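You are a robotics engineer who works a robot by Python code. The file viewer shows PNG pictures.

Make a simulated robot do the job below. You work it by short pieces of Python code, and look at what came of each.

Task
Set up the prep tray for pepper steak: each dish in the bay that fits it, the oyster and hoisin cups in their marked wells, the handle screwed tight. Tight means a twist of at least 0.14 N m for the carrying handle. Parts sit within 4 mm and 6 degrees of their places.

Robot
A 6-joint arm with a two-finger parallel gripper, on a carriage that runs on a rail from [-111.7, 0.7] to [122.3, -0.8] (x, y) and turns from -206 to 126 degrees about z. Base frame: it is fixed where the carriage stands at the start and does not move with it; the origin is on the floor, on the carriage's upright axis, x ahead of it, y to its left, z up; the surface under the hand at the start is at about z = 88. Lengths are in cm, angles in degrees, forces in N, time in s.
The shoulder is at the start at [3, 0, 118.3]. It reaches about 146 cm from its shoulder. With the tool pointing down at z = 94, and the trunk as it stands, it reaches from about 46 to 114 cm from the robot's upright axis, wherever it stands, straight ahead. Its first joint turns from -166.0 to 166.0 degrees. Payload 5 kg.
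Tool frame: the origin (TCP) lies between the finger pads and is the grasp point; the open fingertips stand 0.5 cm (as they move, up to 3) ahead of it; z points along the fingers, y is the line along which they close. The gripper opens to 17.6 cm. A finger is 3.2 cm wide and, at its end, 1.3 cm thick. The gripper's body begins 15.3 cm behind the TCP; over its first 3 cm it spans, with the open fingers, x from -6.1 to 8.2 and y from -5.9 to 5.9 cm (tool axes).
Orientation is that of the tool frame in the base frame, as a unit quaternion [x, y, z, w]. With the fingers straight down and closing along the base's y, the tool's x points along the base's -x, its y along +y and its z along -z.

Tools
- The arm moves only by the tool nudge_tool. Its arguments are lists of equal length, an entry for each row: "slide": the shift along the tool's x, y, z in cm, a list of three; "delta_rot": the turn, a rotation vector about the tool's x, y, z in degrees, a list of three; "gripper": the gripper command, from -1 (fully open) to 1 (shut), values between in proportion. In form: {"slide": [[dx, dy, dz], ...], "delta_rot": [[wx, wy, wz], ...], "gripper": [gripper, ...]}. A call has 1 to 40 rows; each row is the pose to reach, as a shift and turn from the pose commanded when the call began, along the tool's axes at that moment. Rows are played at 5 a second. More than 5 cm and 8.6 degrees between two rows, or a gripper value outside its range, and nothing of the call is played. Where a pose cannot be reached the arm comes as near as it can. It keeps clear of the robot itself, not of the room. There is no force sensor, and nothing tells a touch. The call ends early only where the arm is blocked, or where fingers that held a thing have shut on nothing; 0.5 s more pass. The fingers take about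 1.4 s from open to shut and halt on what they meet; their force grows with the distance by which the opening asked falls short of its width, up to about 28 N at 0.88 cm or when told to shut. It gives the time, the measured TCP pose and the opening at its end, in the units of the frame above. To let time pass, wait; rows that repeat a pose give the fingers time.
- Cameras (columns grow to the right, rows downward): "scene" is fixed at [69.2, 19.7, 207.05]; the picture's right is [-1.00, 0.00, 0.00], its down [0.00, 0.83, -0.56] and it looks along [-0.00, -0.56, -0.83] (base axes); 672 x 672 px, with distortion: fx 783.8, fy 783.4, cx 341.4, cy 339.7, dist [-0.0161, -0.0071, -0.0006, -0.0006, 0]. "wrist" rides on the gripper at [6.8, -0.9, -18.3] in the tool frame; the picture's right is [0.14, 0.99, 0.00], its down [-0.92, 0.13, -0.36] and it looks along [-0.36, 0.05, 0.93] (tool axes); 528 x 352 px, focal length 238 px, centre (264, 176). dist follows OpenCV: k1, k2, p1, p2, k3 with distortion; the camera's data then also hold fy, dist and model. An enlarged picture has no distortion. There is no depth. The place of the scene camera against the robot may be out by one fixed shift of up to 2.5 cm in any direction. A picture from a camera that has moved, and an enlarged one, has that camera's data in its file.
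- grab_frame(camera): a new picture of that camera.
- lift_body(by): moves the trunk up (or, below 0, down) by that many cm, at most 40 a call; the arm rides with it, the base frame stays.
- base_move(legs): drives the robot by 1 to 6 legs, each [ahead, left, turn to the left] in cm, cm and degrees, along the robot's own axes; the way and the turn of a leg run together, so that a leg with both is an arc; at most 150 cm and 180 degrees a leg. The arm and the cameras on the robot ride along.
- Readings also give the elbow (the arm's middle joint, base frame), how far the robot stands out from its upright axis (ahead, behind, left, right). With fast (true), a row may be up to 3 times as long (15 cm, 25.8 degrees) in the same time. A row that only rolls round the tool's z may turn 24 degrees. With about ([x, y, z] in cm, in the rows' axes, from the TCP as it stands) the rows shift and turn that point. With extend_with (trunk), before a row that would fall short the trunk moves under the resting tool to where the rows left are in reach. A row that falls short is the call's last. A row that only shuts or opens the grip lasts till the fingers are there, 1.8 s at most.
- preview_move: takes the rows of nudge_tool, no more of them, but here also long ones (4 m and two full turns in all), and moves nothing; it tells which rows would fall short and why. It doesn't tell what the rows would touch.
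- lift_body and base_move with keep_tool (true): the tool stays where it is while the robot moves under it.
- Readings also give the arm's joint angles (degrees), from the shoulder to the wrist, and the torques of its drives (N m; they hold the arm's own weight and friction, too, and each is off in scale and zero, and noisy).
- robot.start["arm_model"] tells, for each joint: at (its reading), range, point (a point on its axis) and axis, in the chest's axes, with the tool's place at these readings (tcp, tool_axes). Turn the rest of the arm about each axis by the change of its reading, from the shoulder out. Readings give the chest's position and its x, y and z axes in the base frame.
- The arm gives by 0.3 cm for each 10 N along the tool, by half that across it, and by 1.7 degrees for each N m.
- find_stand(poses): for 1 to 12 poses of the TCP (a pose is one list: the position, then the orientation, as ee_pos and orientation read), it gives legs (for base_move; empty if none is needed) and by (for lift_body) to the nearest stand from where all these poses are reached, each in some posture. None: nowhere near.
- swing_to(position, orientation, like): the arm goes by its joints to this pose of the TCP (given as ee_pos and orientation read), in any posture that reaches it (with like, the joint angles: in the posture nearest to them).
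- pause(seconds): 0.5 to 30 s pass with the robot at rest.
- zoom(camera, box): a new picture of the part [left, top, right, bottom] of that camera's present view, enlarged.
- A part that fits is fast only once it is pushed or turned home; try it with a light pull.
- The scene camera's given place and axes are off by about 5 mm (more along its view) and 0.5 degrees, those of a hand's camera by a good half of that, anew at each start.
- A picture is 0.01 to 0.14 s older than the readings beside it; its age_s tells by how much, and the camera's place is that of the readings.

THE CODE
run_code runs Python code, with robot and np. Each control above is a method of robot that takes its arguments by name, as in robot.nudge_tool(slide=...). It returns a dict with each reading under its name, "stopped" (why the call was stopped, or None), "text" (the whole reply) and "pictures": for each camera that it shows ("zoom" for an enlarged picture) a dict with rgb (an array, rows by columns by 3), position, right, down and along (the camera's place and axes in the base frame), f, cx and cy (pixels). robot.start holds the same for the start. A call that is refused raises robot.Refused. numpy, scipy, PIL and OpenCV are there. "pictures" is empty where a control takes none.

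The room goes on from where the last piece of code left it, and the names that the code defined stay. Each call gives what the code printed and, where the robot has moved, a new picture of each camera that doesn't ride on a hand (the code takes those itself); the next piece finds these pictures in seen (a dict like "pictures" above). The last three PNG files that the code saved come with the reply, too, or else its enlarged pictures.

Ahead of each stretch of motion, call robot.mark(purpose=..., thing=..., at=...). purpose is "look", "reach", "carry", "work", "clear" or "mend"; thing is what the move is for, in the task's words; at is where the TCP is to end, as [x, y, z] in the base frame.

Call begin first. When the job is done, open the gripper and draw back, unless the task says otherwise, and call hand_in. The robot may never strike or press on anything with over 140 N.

Request:
begin()

```text
The code runs in /workdir/runs/start0.
time_s: 0.0
ee_pos: [47.06, -36.61, 122.14]
orientation: [0.0, 1.0, 0.0, 0.0]
opening: 17.59
joint angles: [39.7, 11.6, 0.0, 116.7, 0.0, 51.7, -39.7]
joint torques: [-2.29, -39.89, 1.65, -19.32, -0.17, 0.0, -0.64]
elbow: [16.46, -10.96, 181.14]
trunk travel left (down, up): [-15.0, 20.0]
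robot x, y, heading: [-0.25, 0.06, 0.1]
stands out: [145.3, 134.8, 35.5, 48.5]
chest position: [0.09, -0.02, 118.42]
chest axes: [[1.0, 0.0, 0.0], [0.0, 1.0, 0.0], [0.0, 0.0, 1.0]]
at 0 s; pictures: scene
```

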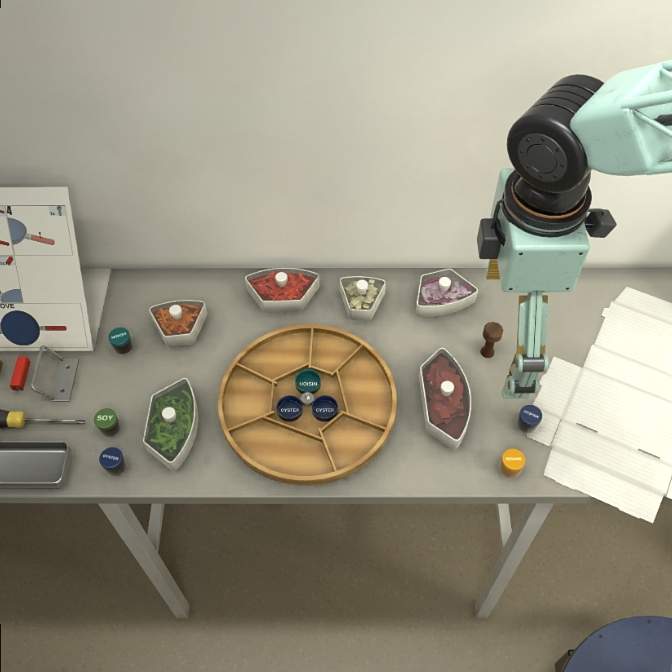

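```python
import json
from PIL import Image
s=robot.start
print({k:(v if k not in('pictures',) else None) for k,v in s.items()})
for k,v in s['pictures'].items(): print(k,{a:b for a,b in v.items() if a!='rgb'})
def Z(box,name,cam='scene'):
    r=robot.zoom(camera=cam,box=box); p=r['pictures']['zoom']; Image.fromarray(p['rgb']).save(name); 
    return p
z_tray=Z([208,305,408,505],'tray.png')
print({a:b for a,b in z_tray.items() if a!='rgb'}, z_tray['rgb'].shape)
z_left=Z([70,280,270,480],'left.png')
z_right=Z([380,280,580,480],'right.png')
```

```text
{'stopped': None, 'text': 'time_s: 0.0\nee_pos: [47.06, -36.61, 122.14]\norientation: [0.0, 1.0, 0.0, 0.0]\nopening: 17.59\njoint angles: [39.7, 11.6, 0.0, 116.7, 0.0, 51.7, -39.7]\njoint torques: [-2.29, -39.89, 1.65, -19.32, -0.17, 0.0, -0.64]\nelbow: [16.46, -10.96, 181.14]\ntrunk travel left (down, up): [-15.0, 20.0]\nrobot x, y, heading: [-0.25, 0.06, 0.1]\nstands out: [145.3, 134.8, 35.5, 48.5]\nchest position: [0.09, -0.02, 118.42]\nchest axes: [[1.0, 0.0, 0.0], [0.0, 1.0, 0.0], [0.0, 0.0, 1.0]]', 'time_s': 0.0, 'ee_pos': [47.06, -36.61, 122.14], 'orientation': [0.0, 1.0, 0.0, 0.0], 'opening': 17.59, 'joint angles': [39.7, 11.6, 0.0, 116.7, 0.0, 51.7, -39.7], 'joint torques': [-2.29, -39.89, 1.65, -19.32, -0.17, 0.0, -0.64], 'elbow': [16.46, -10.96, 181.14], 'trunk travel left (down, up)': [-15.0, 20.0], 'robot x, y, heading': [-0.25, 0.06, 0.1], 'stands out': [145.3, 134.8, 35.5, 48.5], 'chest position': [0.09, -0.02, 118.42], 'chest axes': [[1.0, 0.0, 0.0], [0.0, 1.0, 0.0], [0.0, 0.0, 1.0]], 'pictures': None, 'arm_model': {'at': [39.72, 11.59, 0.0, 116.71, 0.0, 51.69, -39.72], 'range': [[-164.0, 164.0], [-84.0, 118.0], [0.0, 0.0], [2.0, 147.0], [-164.0, 164.0], [-115.0, 115.0], [-172.0, 172.0]], 'point': [[3.0, 0.0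, -17.8], [3.0, 0.0, 0.0], [6.01, -2.5, 19.09], [16.43, -11.16, 62.73], [27.66, -20.49, 56.93], [46.97, -36.53, 37.1], [46.97, -36.53, 30.1]], 'axis': [[0.0, 0.0, -1.0], [0.6391, 0.7691, 0.0], [0.0, 0.0, 0.0], [0.6391, 0.7691, 0.0], [0.6035, -0.5015, -0.6199], [0.639, 0.7692, -0.0001], [0.0, -0.0001, -1.0]], 'slides': [False, False, False, False, False, False, False], 'tcp': [46.97, -36.54, 3.8], 'tool_axes': [[-1.0, 0.0, 0.0], [0.0, 1.0, -0.0001], [0.0, -0.0001, -1.0]]}}
scene {'position': array([ 69.2 ,  19.7 , 207.05]), 'right': array([-1.    ,  0.0012,  0.    ]), 'down': array([ 0.001 ,  0.8317, -0.5552]), 'along': array([-7.000e-04, -5.552e-01, -8.317e-01]), 'f': 783.8, 'cx': 341.4, 'cy': 339.7, 'fy': 783.4, 'dist': array([-0.0161, -0.0071, -0.0006, -0.0006,  0.    ]), 'model': 'radial', 'age_s': 0.043}
wrist {'position': array([ 40.2 , -37.64, 140.24]), 'right': array([-0.1396,  0.9902, -0.0016]), 'down': array([0.9231, 0.1307, 0.3617]), 'along': array([ 0.3583,  0.049 , -0.9323]), 'f': 238.3, 'cx': 264.0, 'cy': 176.0, 'age_s': 0.053}
{'position': array([ 69.2 ,  19.7 , 207.05]), 'right': array([-1.    ,  0.0012,  0.    ]), 'down': array([ 0.001 ,  0.8317, -0.5552]), 'along': array([-7.000e-04, -5.552e-01, -8.317e-01]), 'f': 2628.2, 'cx': 448.0, 'cy': 116.4, 'age_s': 0.043} (672, 672, 3)
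at 0 s; pictures: tray.png, left.png, right.png
```

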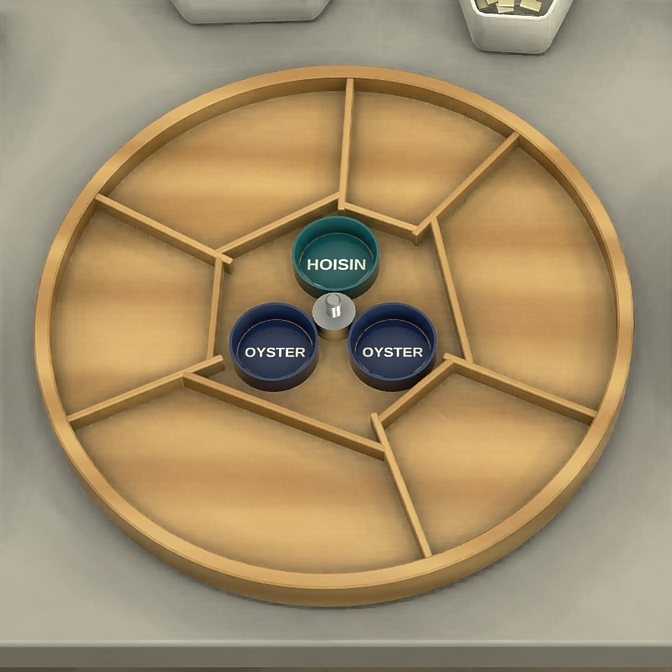

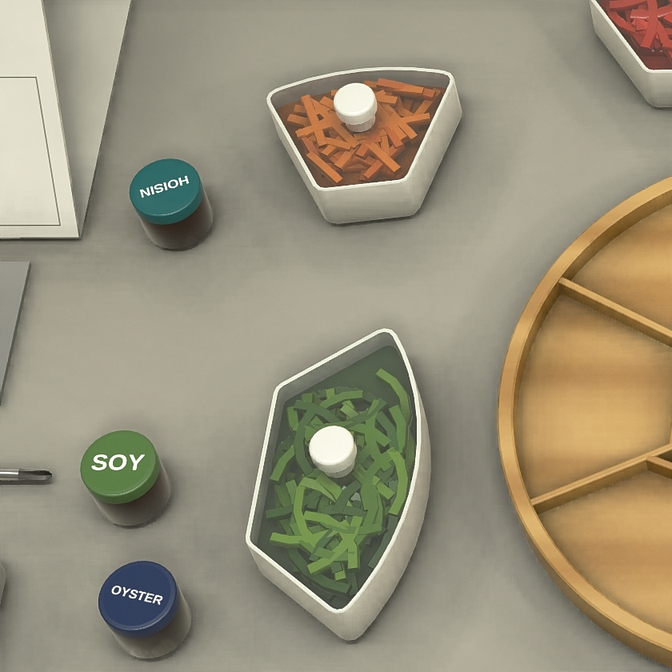

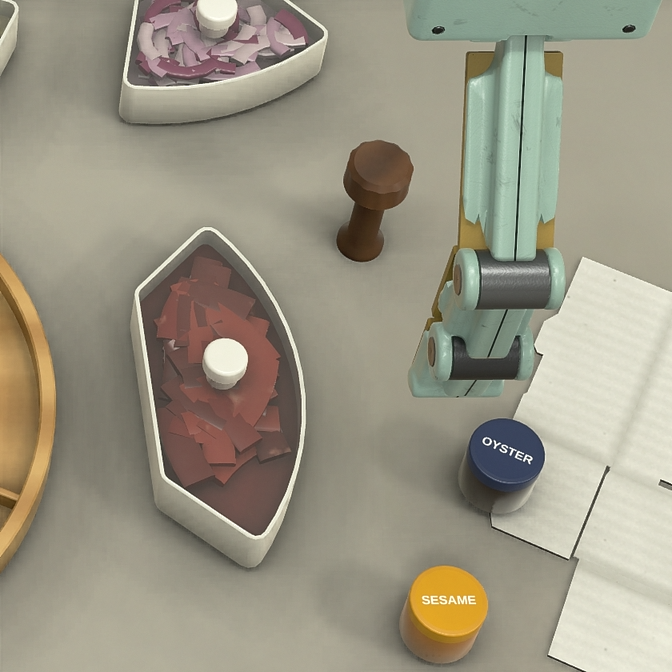

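```python
z_b1=Z([230,230,390,390],'b1.png')
z_b2=Z([380,230,540,390],'b2.png')
w0=robot.grab_frame(camera='wrist')['pictures']['wrist']
Image.fromarray(w0['rgb']).resize((1056,704),Image.LANCZOS).save('w0.png')
```

```text
at 0 s; pictures: b1.png, b2.png, w0.png
```

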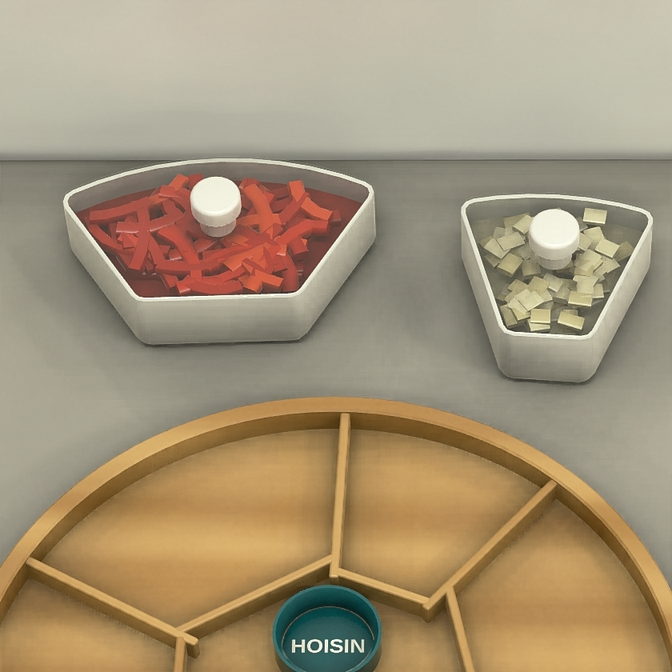

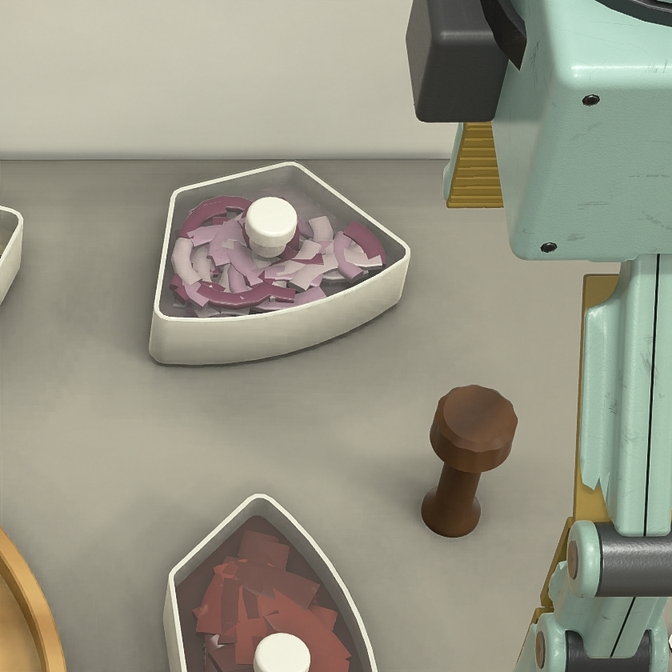

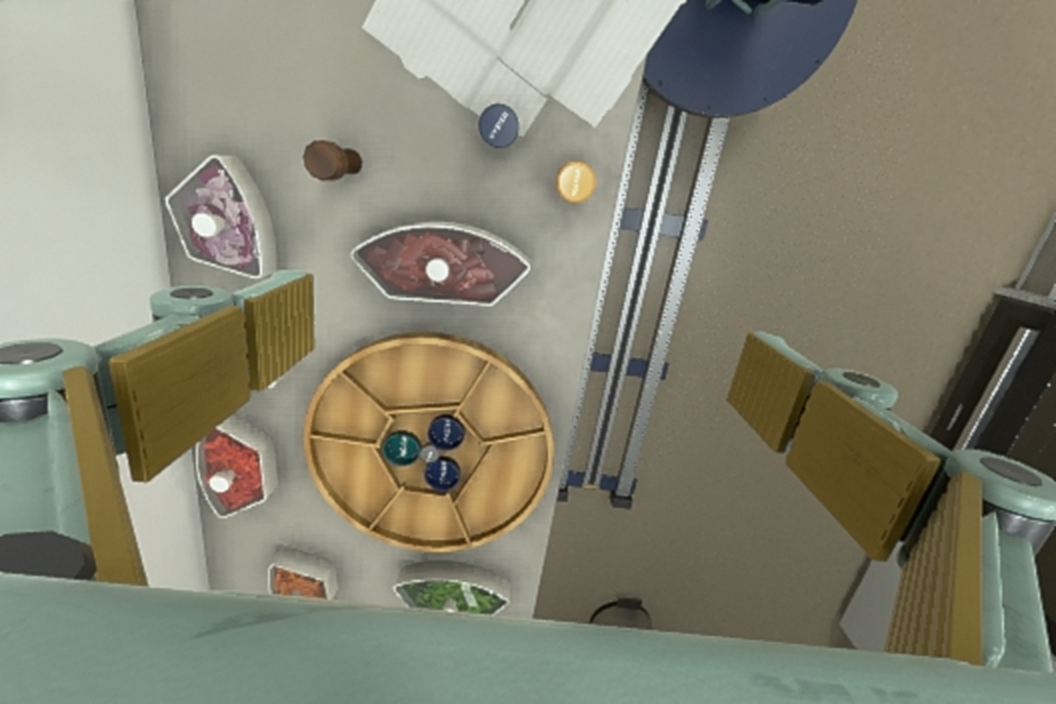

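```python
import time, cv2, pickle
from scipy.spatial.transform import Rotation as R
from scipy.optimize import least_squares
def meta(p): return {a:b for a,b in p.items() if a!='rgb'}
def mosaic(cam,box,k):
    # big pinhole picture from zoom tiles
    W,H=(672,672) if cam=='scene' else (528,352)
    f0,cx0,cy0=(783.8,341.4,339.7) if cam=='scene' else (238.3,264.,176.)
    tw,th=W/k,H/k
    l,t,r,b=box
    nx=int(np.ceil((r-l-4)/(tw-4))); ny=int(np.ceil((b-t-4)/(th-4)))
    xs=np.linspace(l,max(l,r-tw),nx); ys=np.linspace(t,max(t,b-th),ny)
    F=f0*k; CX=(cx0-l)*k; CY=(cy0-t)*k
    ow,oh=int((r-l)*k),int((b-t)*k)
    acc=np.zeros((oh,ow,3),np.float32); wt=np.zeros((oh,ow),np.float32)
    for y in ys:
        for x in xs:
            bx=[int(round(x)),int(round(y)),min(W,int(round(x+tw))),min(H,int(round(y+th)))]
            p=robot.zoom(camera=cam,box=bx)['pictures']['zoom']
            s=F/p['f']
            M=np.array([[s,0,CX-s*p['cx']],[0,s,CY-s*p['cy']]])
            h,w=p['rgb'].shape[:2]
            m=np.minimum.outer(np.minimum(np.arange(h),np.arange(h)[::-1]),np.minimum(np.arange(w),np.arange(w)[::-1])).clip(0,10).astype(np.float32)+1e-3
            mm=cv2.warpAffine(m,M,(ow,oh))
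            acc+=cv2.warpAffine(p['rgb'].astype(np.float32),M,(ow,oh),flags=cv2.INTER_CUBIC,borderMode=cv2.BORDER_REPLICATE)*mm[...,None]; wt+=mm
    out=meta(p); out.update(f=F,cx=CX,cy=CY,rgb=(acc/np.maximum(wt,1e-6)[...,None]).clip(0,255).astype(np.uint8),cam=cam)
    return out
t=time.time()
S0=mosaic('scene',[80,255,560,500],6)
print(time.time()-t)
Image.fromarray(S0['rgb']).save('S0.png')
p=robot.zoom(camera='wrist',box=[132,88,264,176])['pictures']['zoom']; print(meta(p),p['rgb'].shape)
p=robot.zoom(camera='wrist',box=[132,88,264,220])['pictures']['zoom']; print(meta(p),p['rgb'].shape)
```

```text
10.993585586547852
{'position': array([ 40.2 , -37.64, 140.24]), 'right': array([-0.1396,  0.9902, -0.0016]), 'down': array([0.9231, 0.1307, 0.3617]), 'along': array([ 0.3583,  0.049 , -0.9323]), 'f': 953.1, 'cx': 528.0, 'cy': 352.0, 'age_s': 0.053} (352, 528, 3)
{'position': array([ 40.2 , -37.64, 140.24]), 'right': array([-0.1396,  0.9902, -0.0016]), 'down': array([0.9231, 0.1307, 0.3617]), 'along': array([ 0.3583,  0.049 , -0.9323]), 'f': 635.4, 'cx': 440.0, 'cy': 234.7, 'age_s': 0.053} (352, 528, 3)
at 0 s; pictures: none, as the robot has not moved
```

```python
W0=mosaic('wrist',[70,30,320,320],5)
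r0=robot.grab_frame(camera='wrist')
W0['ee']=(np.array(r0.get('ee_pos',s['ee_pos'])),np.array(r0.get('orientation',s['orientation'])))
print(r0['text'])
Image.fromarray(W0['rgb']).save('W0.png')
Image.fromarray(S0['rgb']).save('S0.png')
```

```text
taken
at 0 s; pictures: W0.png
```

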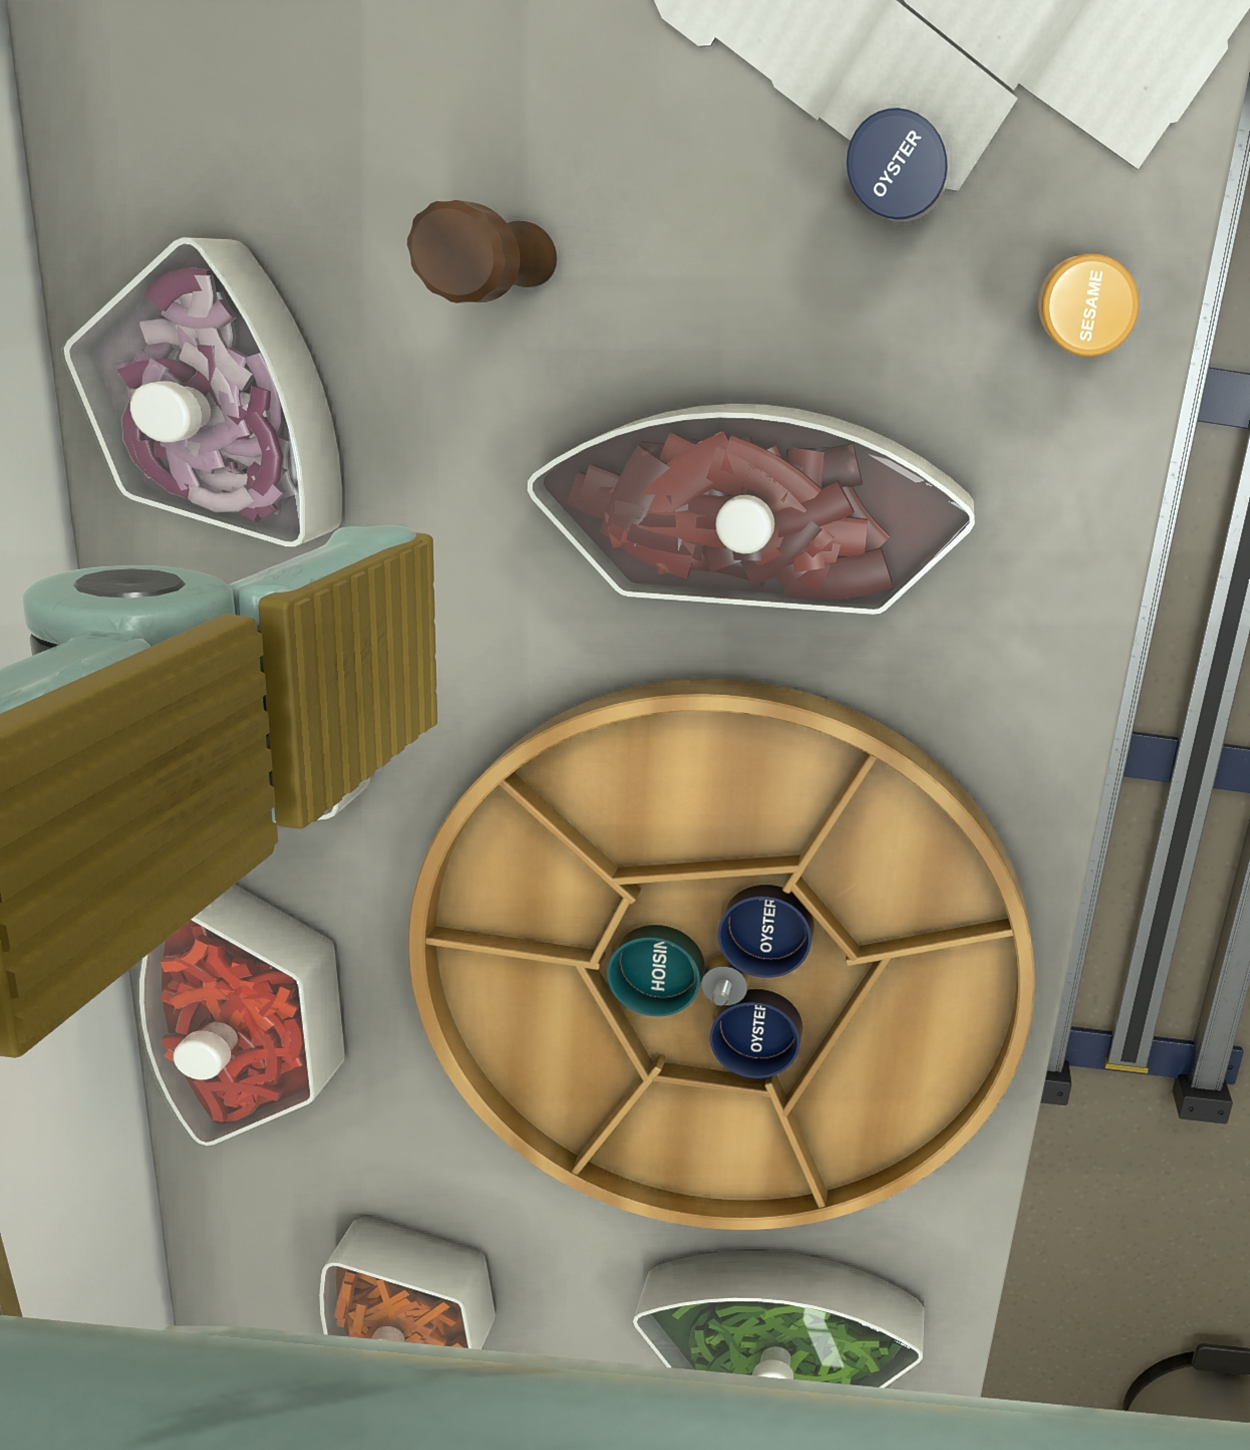

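View /workdir/runs/start0/S0.png

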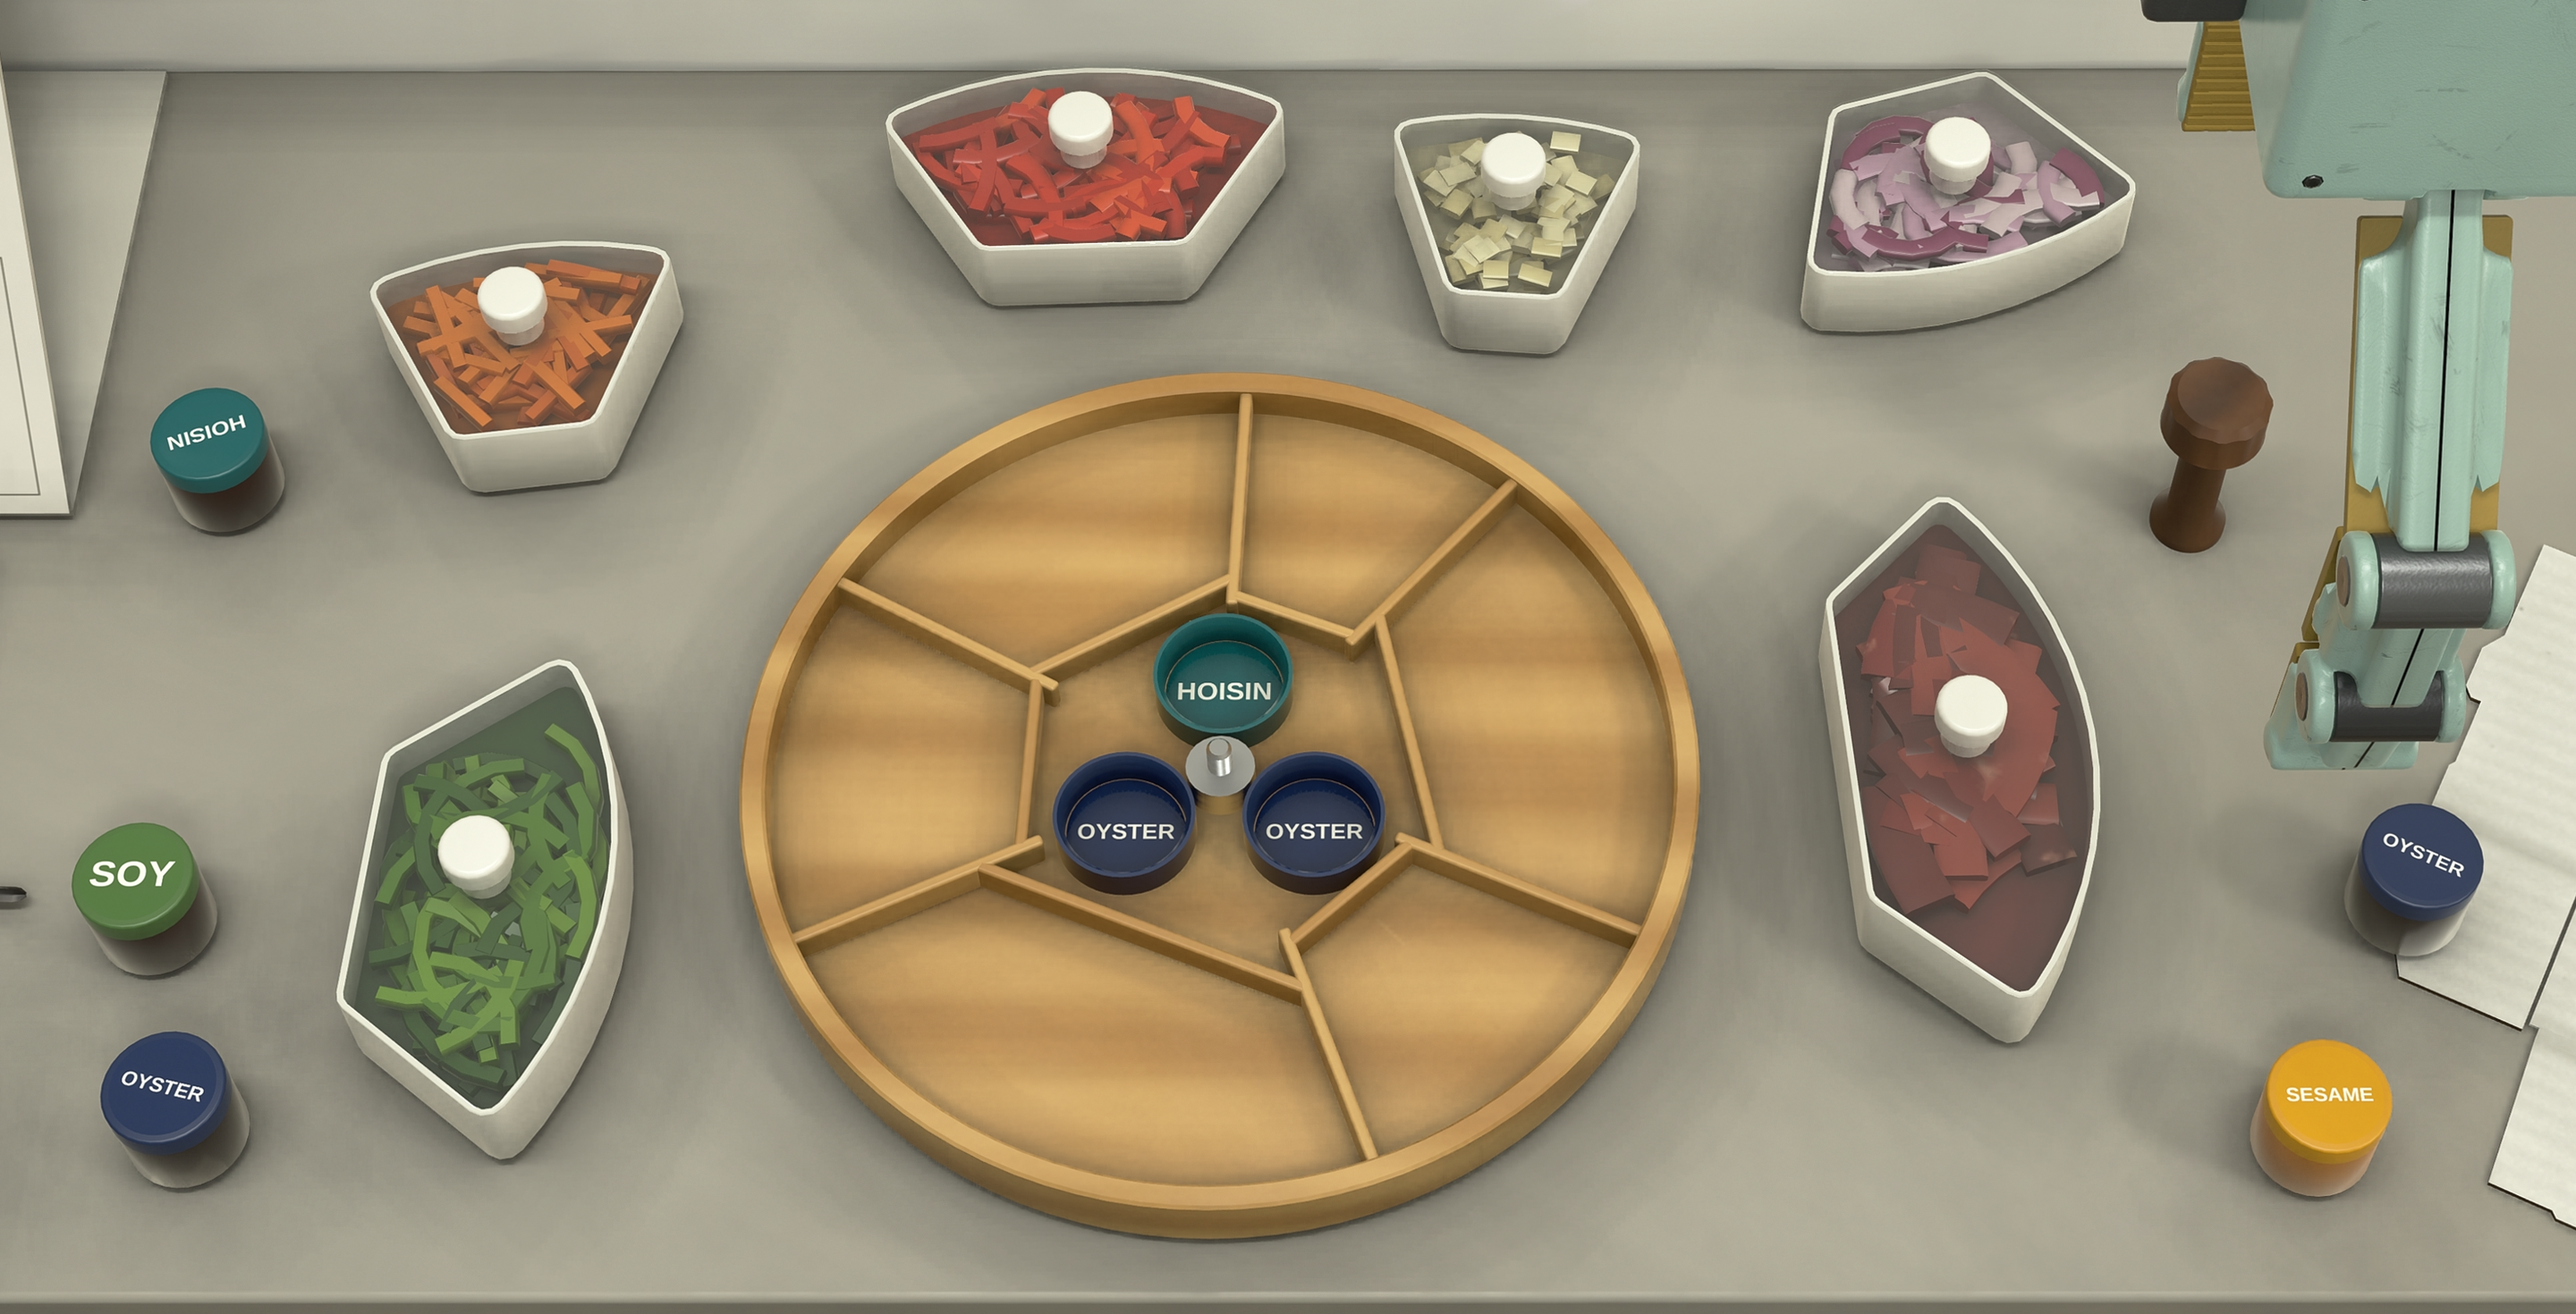

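```python
def Rc(p):
    M=np.array([p['right'],p['down'],p['along']],float); U,_,Vt=np.linalg.svd(M); return U@Vt
def proj(p,X):
    X=np.atleast_2d(X); c=(X-p['position'])@Rc(p).T
    return np.c_[p['f']*c[:,0]/c[:,2]+p['cx'],p['f']*c[:,1]/c[:,2]+p['cy']]
def ray(p,uv):
    uv=np.atleast_2d(uv).astype(float); d=np.c_[(uv[:,0]-p['cx'])/p['f'],(uv[:,1]-p['cy'])/p['f'],np.ones(len(uv))]@Rc(p)
    return d
def back(p,uv,z):
    d=ray(p,uv); t=(z-p['position'][2])/d[:,2]; return p['position']+d*t[:,None]
def adj(p,dt,dr):
    q=dict(p); M=Rc(p)@R.from_rotvec(np.radians(dr)).as_matrix().T
    q.update(position=np.array(p['position'])+dt,right=M[0],down=M[1],along=M[2]); return q
def tri(obs):
    A=np.zeros((3,3));b=np.zeros(3)
    for p,uv in obs:
        d=ray(p,uv)[0]; d/=np.linalg.norm(d); P=np.eye(3)-np.outer(d,d); A+=P; b+=P@p['position']
    X=np.linalg.solve(A,b)
    return X,[np.round((proj(p,X)[0]-uv)*np.linalg.norm(X-p['position'])/p['f'],2) for p,uv in obs]
k=2880/2576
C={'k_onion':((1957,145),(160,412)),'k_beef':((1971,706),(745,524)),'k_red':((1080,117),(198,1056)),'oyR':((2421,855),(897,163)),'ses':((2329,1097),(1091,304)),'handle':((2220,400),(452,250)),'stud':((1219,749),(726,997)),
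'd1':((1246,396),(427,941)),'d2':((1513,484),(503,780)),'d3':((1637,937),(872,757)),'d4':((1372,1157),(1012,934)),'d5':((796,941),(823,1205)),'d6':((841,581),(577,1171)),
'beefA':((1942,500),(530,487)),'beefB':((2026,995),(971,518)),'beefC':((1868,895),(880,611)),'beefD':((1829,602),(623,593)),'onA':((1985,73),(67,350)),'onB':((2133,186),(186,241)),'onC':((1811,269),(296,543)),'onD':((1833,108),(126,495)),
'redA':((978,246),(311,1100)),'redB':((1187,241),(298,980)),'redC':((888,120),(205,1143)),'grA':((565,662),(637,1320)),'grB':((487,1112),(921,1356)),'card':((2397,977),(958,189)),'card2':((2523,1028),(1016,99))}
for n,(a,b) in C.items():
    X,e=tri([(S0,np.array(a)*k),(W0,np.array(b))]); print(n,X.round(2),e)
```

```text
k_onion [ 49.96 -68.65  92.83] [array([0.16, 0.52]), array([-0.75,  0.17])]
k_beef [ 51.08 -45.5   94.51] [array([0.51, 0.48]), array([-0.53,  0.47])]
k_red [ 80.1  -69.63  93.25] [array([0.06, 0.47]), array([-0.67,  0.23])]
oyR [ 37.66 -40.96  93.87] [array([0.55, 0.19]), array([-0.3 ,  0.56])]
ses [ 41.29 -33.29  93.12] [array([0.51, 0.19]), array([-0.31,  0.49])]
handle [ 42.56 -55.96  96.  ] [array([0.44, 0.46]), array([-0.57,  0.45])]
stud [ 74.52 -45.31  91.9 ] [array([0.36, 0.64]), array([-0.67,  0.45])]
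d1 [ 74.21 -59.96  90.37] [array([0.16, 0.5 ]), array([-0.59,  0.27])]
d2 [ 65.2  -56.37  90.34] [array([0.26, 0.55]), array([-0.62,  0.32])]
d3 [ 61.55 -39.58  90.74] [array([0.36, 0.4 ]), array([-0.41,  0.34])]
d4 [ 69.64 -32.03  91.05] [array([0.42, 0.48]), array([-0.48,  0.42])]
d5 [ 87.56 -39.41  90.6 ] [array([0.27, 0.52]), array([-0.53,  0.39])]
d6 [ 87.21 -52.49  90.51] [array([0.21, 0.57]), array([-0.64,  0.38])]
beefA [ 51.2  -54.56  92.21] [array([0.38, 0.5 ]), array([-0.58,  0.37])]
beefB [ 49.93 -36.69  92.71] [array([0.49, 0.33]), array([-0.38,  0.43])]
beefC [ 54.4  -40.    92.54] [array([0.54, 0.47]), array([-0.51,  0.49])]
beefD [ 55.1  -50.7   92.19] [array([0.38, 0.49]), array([-0.54,  0.37])]
onA [ 48.41 -73.49  90.7 ] [array([0.12, 0.55]), array([-0.86,  0.11])]
onB [ 43.69 -67.96  91.38] [array([0.25, 0.54]), array([-0.78,  0.24])]
onC [ 55.   -64.62  91.17] [array([0.2 , 0.51]), array([-0.66,  0.23])]
onD [ 53.91 -71.57  91.09] [array([0.13, 0.58]), array([-0.85,  0.16])]
redA [ 83.48 -65.4   91.54] [array([0.09, 0.47]), array([-0.62,  0.26])]
redB [ 76.35 -65.56  91.62] [array([0.1 , 0.46]), array([-0.6 ,  0.23])]
redC [ 86.95 -70.91  91.51] [array([0.06, 0.45]), array([-0.64,  0.24])]
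grA [ 95.55 -48.6   91.95] [array([0.19, 0.54]), array([-0.61,  0.4 ])]
grB [ 96.08 -33.05  91.92] [array([0.29, 0.55]), array([-0.56,  0.45])]
card [ 37.95 -38.77  90.06] [array([0.52, 0.18]), array([-0.29,  0.52])]
card2 [ 34.53 -36.96  90.39] [array([0.4 , 0.09]), array([-0.2 ,  0.43])]
at 0 s; pictures: none, as the robot has not moved
```

```python
def crop(p,c,half,scale=2,grid=20,marks=None,lines=None):
    x0,y0=int(round(c[0]-half)),int(round(c[1]-half))
    M=np.array([[scale,0,-x0*scale],[0,scale,-y0*scale]],float)
    n=int(2*half*scale)
    im=cv2.warpAffine(p['rgb'],M,(n,n),flags=cv2.INTER_CUBIC)
    if grid:
        for g in range((x0//grid+1)*grid,x0+2*half,grid):
            u=int((g-x0)*scale); cv2.line(im,(u,0),(u,6),(255,0,0),1); cv2.line(im,(u,n-6),(u,n),(255,0,0),1)
            if g%(2*grid)==0: cv2.putText(im,str(g),(u-14,18),0,0.35,(255,0,0),1)
        for g in range((y0//grid+1)*grid,y0+2*half,grid):
            v=int((g-y0)*scale); cv2.line(im,(0,v),(6,v),(255,0,0),1); cv2.line(im,(n-6,v),(n,v),(255,0,0),1)
            if g%(2*grid)==0: cv2.putText(im,str(g),(8,v+4),0,0.35,(255,0,0),1)
    if marks is not None:
        for m in marks:
            u,v=(np.array(m)-[x0,y0])*scale; cv2.drawMarker(im,(int(round(u)),int(round(v))),(255,0,255),cv2.MARKER_CROSS,9,1)
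    if lines is not None:
        for L in lines:
            q=((np.array(L)-[x0,y0])*scale*16).round().astype(np.int32); cv2.polylines(im,[q],False,(255,0,255),1,cv2.LINE_AA,4)
    return im
ee=np.array(s['ee_pos'])
tips=np.array([[sx*1.6,sy*(8.8+t),-0.5] for sx in(-1,1) for sy in(-1,1) for t in (0,1.3)])+ee
W0f=mosaic('wrist',[0,0,528,352],3)
a=crop(S0,(2620,780),170,2,marks=proj(S0,tips)); b=crop(S0,(2500,120),170,2,marks=proj(S0,tips))
Image.fromarray(np.hstack([a,b])).save('a.png')
a=crop(W0f,(420,490),130,3,marks=proj(W0f,tips)); b=crop(W0f,(1160,580),130,3,marks=proj(W0f,tips))
Image.fromarray(np.hstack([a,b])).save('b.png')
print(tips,proj(S0,tips),proj(W0f,tips))
```

```text
[[ 45.46 -45.41 121.64]
 [ 45.46 -46.71 121.64]
 [ 45.46 -27.81 121.64]
 [ 45.46 -26.51 121.64]
 [ 48.66 -45.41 121.64]
 [ 48.66 -46.71 121.64]
 [ 48.66 -27.81 121.64]
 [ 48.66 -26.51 121.64]] [[2606.32968303  211.81905568]
 [2599.31970839  166.68672389]
 [2711.45528407  888.64939324]
 [2720.06278225  944.06706359]
 [2465.96896324  211.95325819]
 [2459.89756387  166.81911469]
 [2557.01934974  888.8122418 ]
 [2564.47441076  944.23238027]] [[ 473.39846319  418.47372149]
 [ 423.31821623  411.63402322]
 [1119.54120217  506.72051822]
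 [1165.03171769  512.93337497]
 [ 475.69930479  530.38795071]
 [ 428.508081    524.29961417]
 [1086.21856125  609.15358555]
 [1129.31688119  614.71387951]]
at 0 s; pictures: a.png, b.png
```

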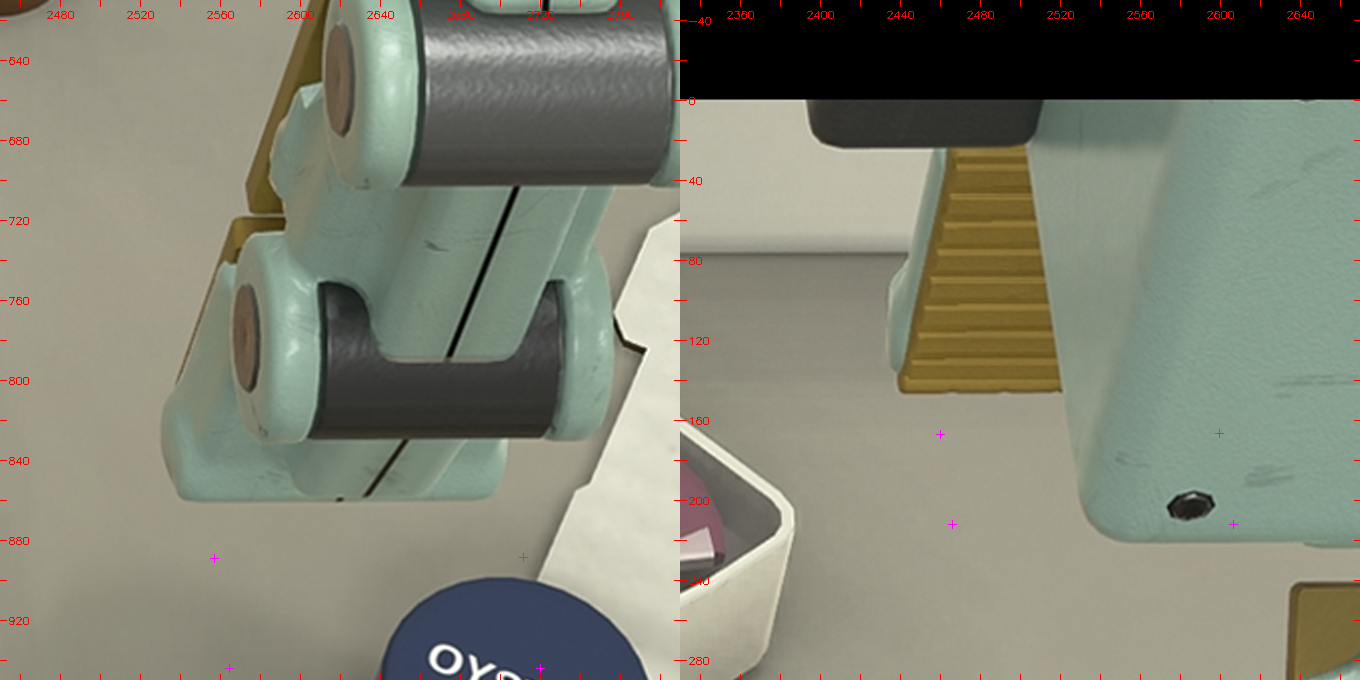

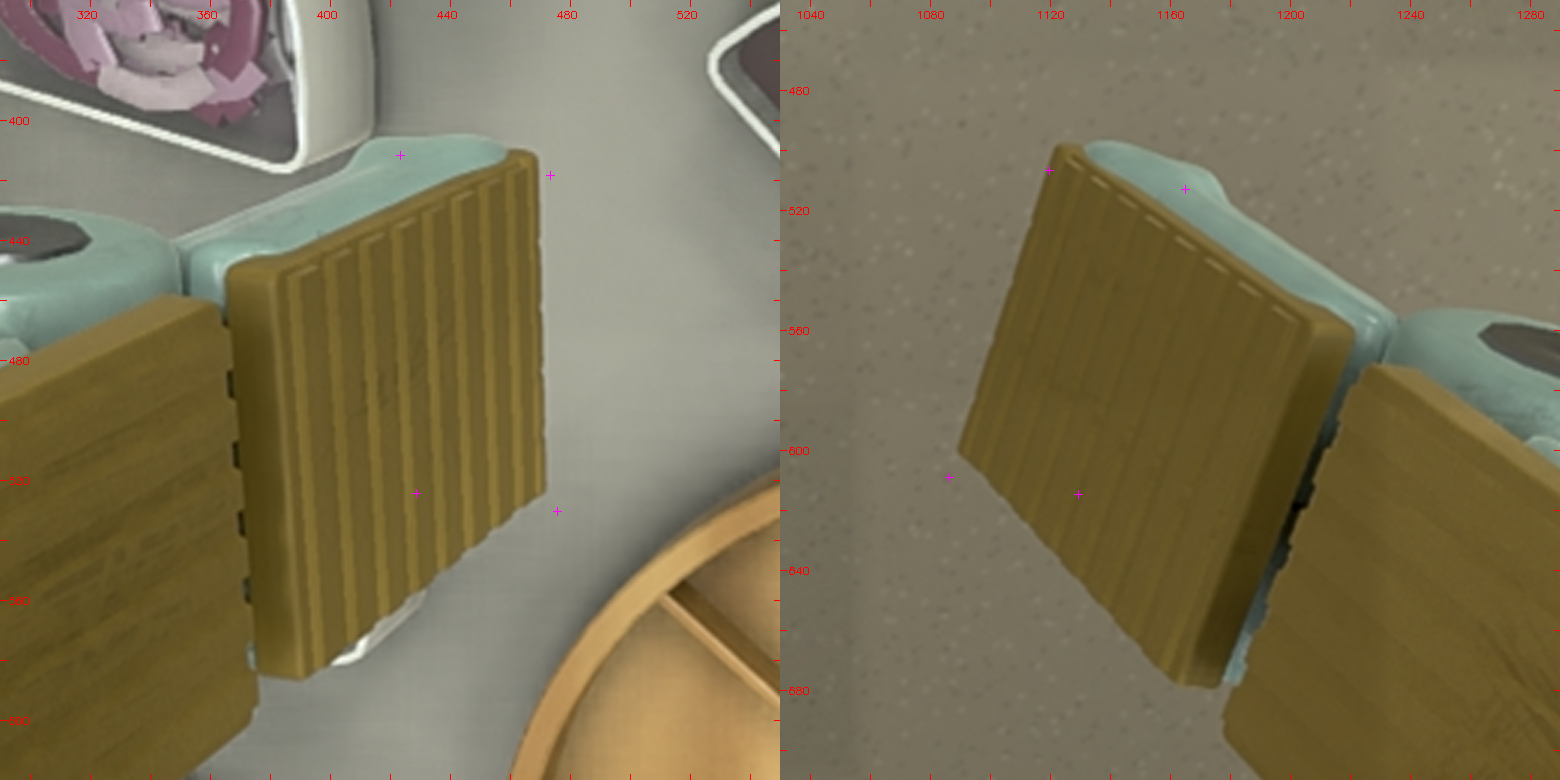

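```python
# nominal wrist cam in tool frame
def Tee(pos,q): return np.array(pos,float),R.from_quat(q).as_matrix()
p0,R0=Tee(s['ee_pos'],s['orientation'])
cam_t=R0.T@(W0['position']-p0); cam_R=Rc(W0)@R0
print(cam_t,cam_R)
def wadj(p,x):
    Rt=Rc(p).T@cam_R   # tool axes in base
    return adj(p,Rt@x[:3],Rt@x[3:6])
def sadj(p,x): return adj(p,x[:3],x[3:6])
names=list(C)
groups=[['d1','d2','d3','d4','d5','d6'],['beefA','beefB','beefC','beefD','onA','onB','onC','onD','redA','redB','redC','grA','grB'],['k_onion','k_beef','k_red']]
tipobs=[(tips[0],(469.3,410)),(tips[4],(472,524)),(tips[2],(1121.5,497.5)),(tips[6],(1089.3,600.5))]
def res(x):
    Sx=sadj(S0,x[:6]); Wx=wadj(W0,x[6:12]); Wf=wadj(W0f,x[6:12]); P=x[12:].reshape(-1,3)
    r=[x[:3]/1.3,x[3:6]/0.5,x[6:9]/0.3,x[9:12]/0.3]
    r.append(((proj(Sx,P)-np.array([C[n][0] for n in names])*k)/2).ravel())
    r.append(((proj(Wx,P)-np.array([C[n][1] for n in names]))/1.5).ravel())
    for g in groups:
        z=P[[names.index(n) for n in g],2]; r.append((z-z.mean())/0.02)
    for X,uv in tipobs: r.append((proj(Wf,X)[0]-uv)/2)
    r.append((proj(Sx,tips[4])[0]-(2438,146))/4)
    return np.concatenate(r)
x0=np.r_[np.zeros(12),np.concatenate([tri([(S0,np.array(a)*k),(W0,np.array(b))])[0] for a,b in C.values()])]
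sol=least_squares(res,x0); x=sol.x
cov=np.linalg.inv(sol.jac.T@sol.jac); sd=np.sqrt(np.diag(cov))
print(sol.cost,x[:12].round(2),sd[:12].round(2))
for n,P,e in zip(names,x[12:].reshape(-1,3),sd[12:].reshape(-1,3)): print(n,P.round(2),e.round(2))
xs=x[:6].copy(); xw=x[6:12].copy()
```

```text
[  6.86  -1.03 -18.1 ] [[ 0.1395884   0.99020832  0.00159897]
 [-0.92309878  0.13071206 -0.36166698]
 [-0.35833466  0.04900851  0.93230598]]
22.656730466941355 [-0.76  1.79 -0.82 -0.29 -0.23 -0.12 -0.3  -0.02  0.09 -0.26  0.11  0.14] [0.38 0.59 0.67 0.16 0.18 0.17 0.05 0.08 0.06 0.16 0.12 0.15]
k_onion [ 49.72 -67.35  93.36] [0.13 0.33 0.41]
k_beef [ 50.99 -45.08  93.37] [0.11 0.13 0.41]
k_red [ 79.62 -68.7   93.36] [0.36 0.37 0.41]
oyR [ 37.26 -40.7   91.73] [0.09 0.11 0.44]
ses [ 41.08 -32.73  91.39] [0.08 0.09 0.44]
handle [ 42.33 -55.66  94.86] [0.09 0.23 0.44]
stud [ 74.4  -44.74  91.47] [0.3  0.17 0.43]
d1 [ 73.92 -59.26  90.18] [0.31 0.28 0.44]
d2 [ 64.97 -55.64  90.17] [0.23 0.24 0.44]
d3 [ 61.48 -38.94  90.17] [0.19 0.11 0.44]
d4 [ 69.68 -31.46  90.18] [0.26 0.11 0.44]
d5 [ 87.45 -38.84  90.17] [0.43 0.16 0.44]
d6 [ 86.98 -51.92  90.17] [0.43 0.24 0.44]
beefA [ 51.05 -54.05  91.5 ] [0.12 0.21 0.43]
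beefB [ 49.86 -36.13  91.5 ] [0.11 0.09 0.43]
beefC [ 54.36 -39.48  91.5 ] [0.13 0.1  0.43]
beefD [ 54.97 -50.16  91.5 ] [0.14 0.18 0.43]
onA [ 48.19 -71.91  91.5 ] [0.13 0.38 0.43]
onB [ 43.53 -66.93  91.5 ] [0.11 0.33 0.43]
onC [ 54.73 -63.53  91.5 ] [0.15 0.3  0.43]
onD [ 53.63 -70.32  91.5 ] [0.15 0.37 0.43]
redA [ 83.07 -64.62  91.5 ] [0.4  0.35 0.43]
redB [ 76.  -64.8  91.5] [0.33 0.34 0.43]
redC [ 86.49 -70.09  91.5 ] [0.43 0.4  0.43]
grA [ 95.38 -48.11  91.51] [0.51 0.23 0.43]
grB [ 96.  -32.5  91.5] [0.51 0.16 0.43]
card [ 37.61 -38.4   88.01] [0.09 0.11 0.48]
card2 [ 34.07 -36.56  88.18] [0.11 0.1  0.48]
at 0 s; pictures: none, as the robot has not moved
```

```python
def ortho(p,c,half,z,ppc=30):
    # picture: right = -x, down = +y  (as the scene camera sees it)
    n=int(2*half*ppc); u=(np.arange(n)-n/2)/ppc
    X,Y=np.meshgrid(c[0]-u,c[1]+u)
    uv=proj(p,np.c_[X.ravel(),Y.ravel(),np.full(X.size,z)]).astype(np.float32).reshape(n,n,2)
    return cv2.remap(p['rgb'],uv[...,0],uv[...,1],cv2.INTER_CUBIC)
Sa=sadj(S0,xs); Wa=wadj(W0,xw)
a=ortho(Sa,(74.4,-44.7),16,90.17,28); b=ortho(Wa,(74.4,-44.7),16,90.17,28)
Image.fromarray(np.hstack([a,b])).save('a.png')
ims=[crop(S0,np.array(c)*k,110,3) for c in [(2415,880),(2320,1120),(2210,455),(175,1110),(215,460),(1220,775)]]
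Image.fromarray(np.vstack([np.hstack(ims[:3]),np.hstack(ims[3:])])).save('b.png')
```

```text
at 0 s; pictures: a.png, b.png
```

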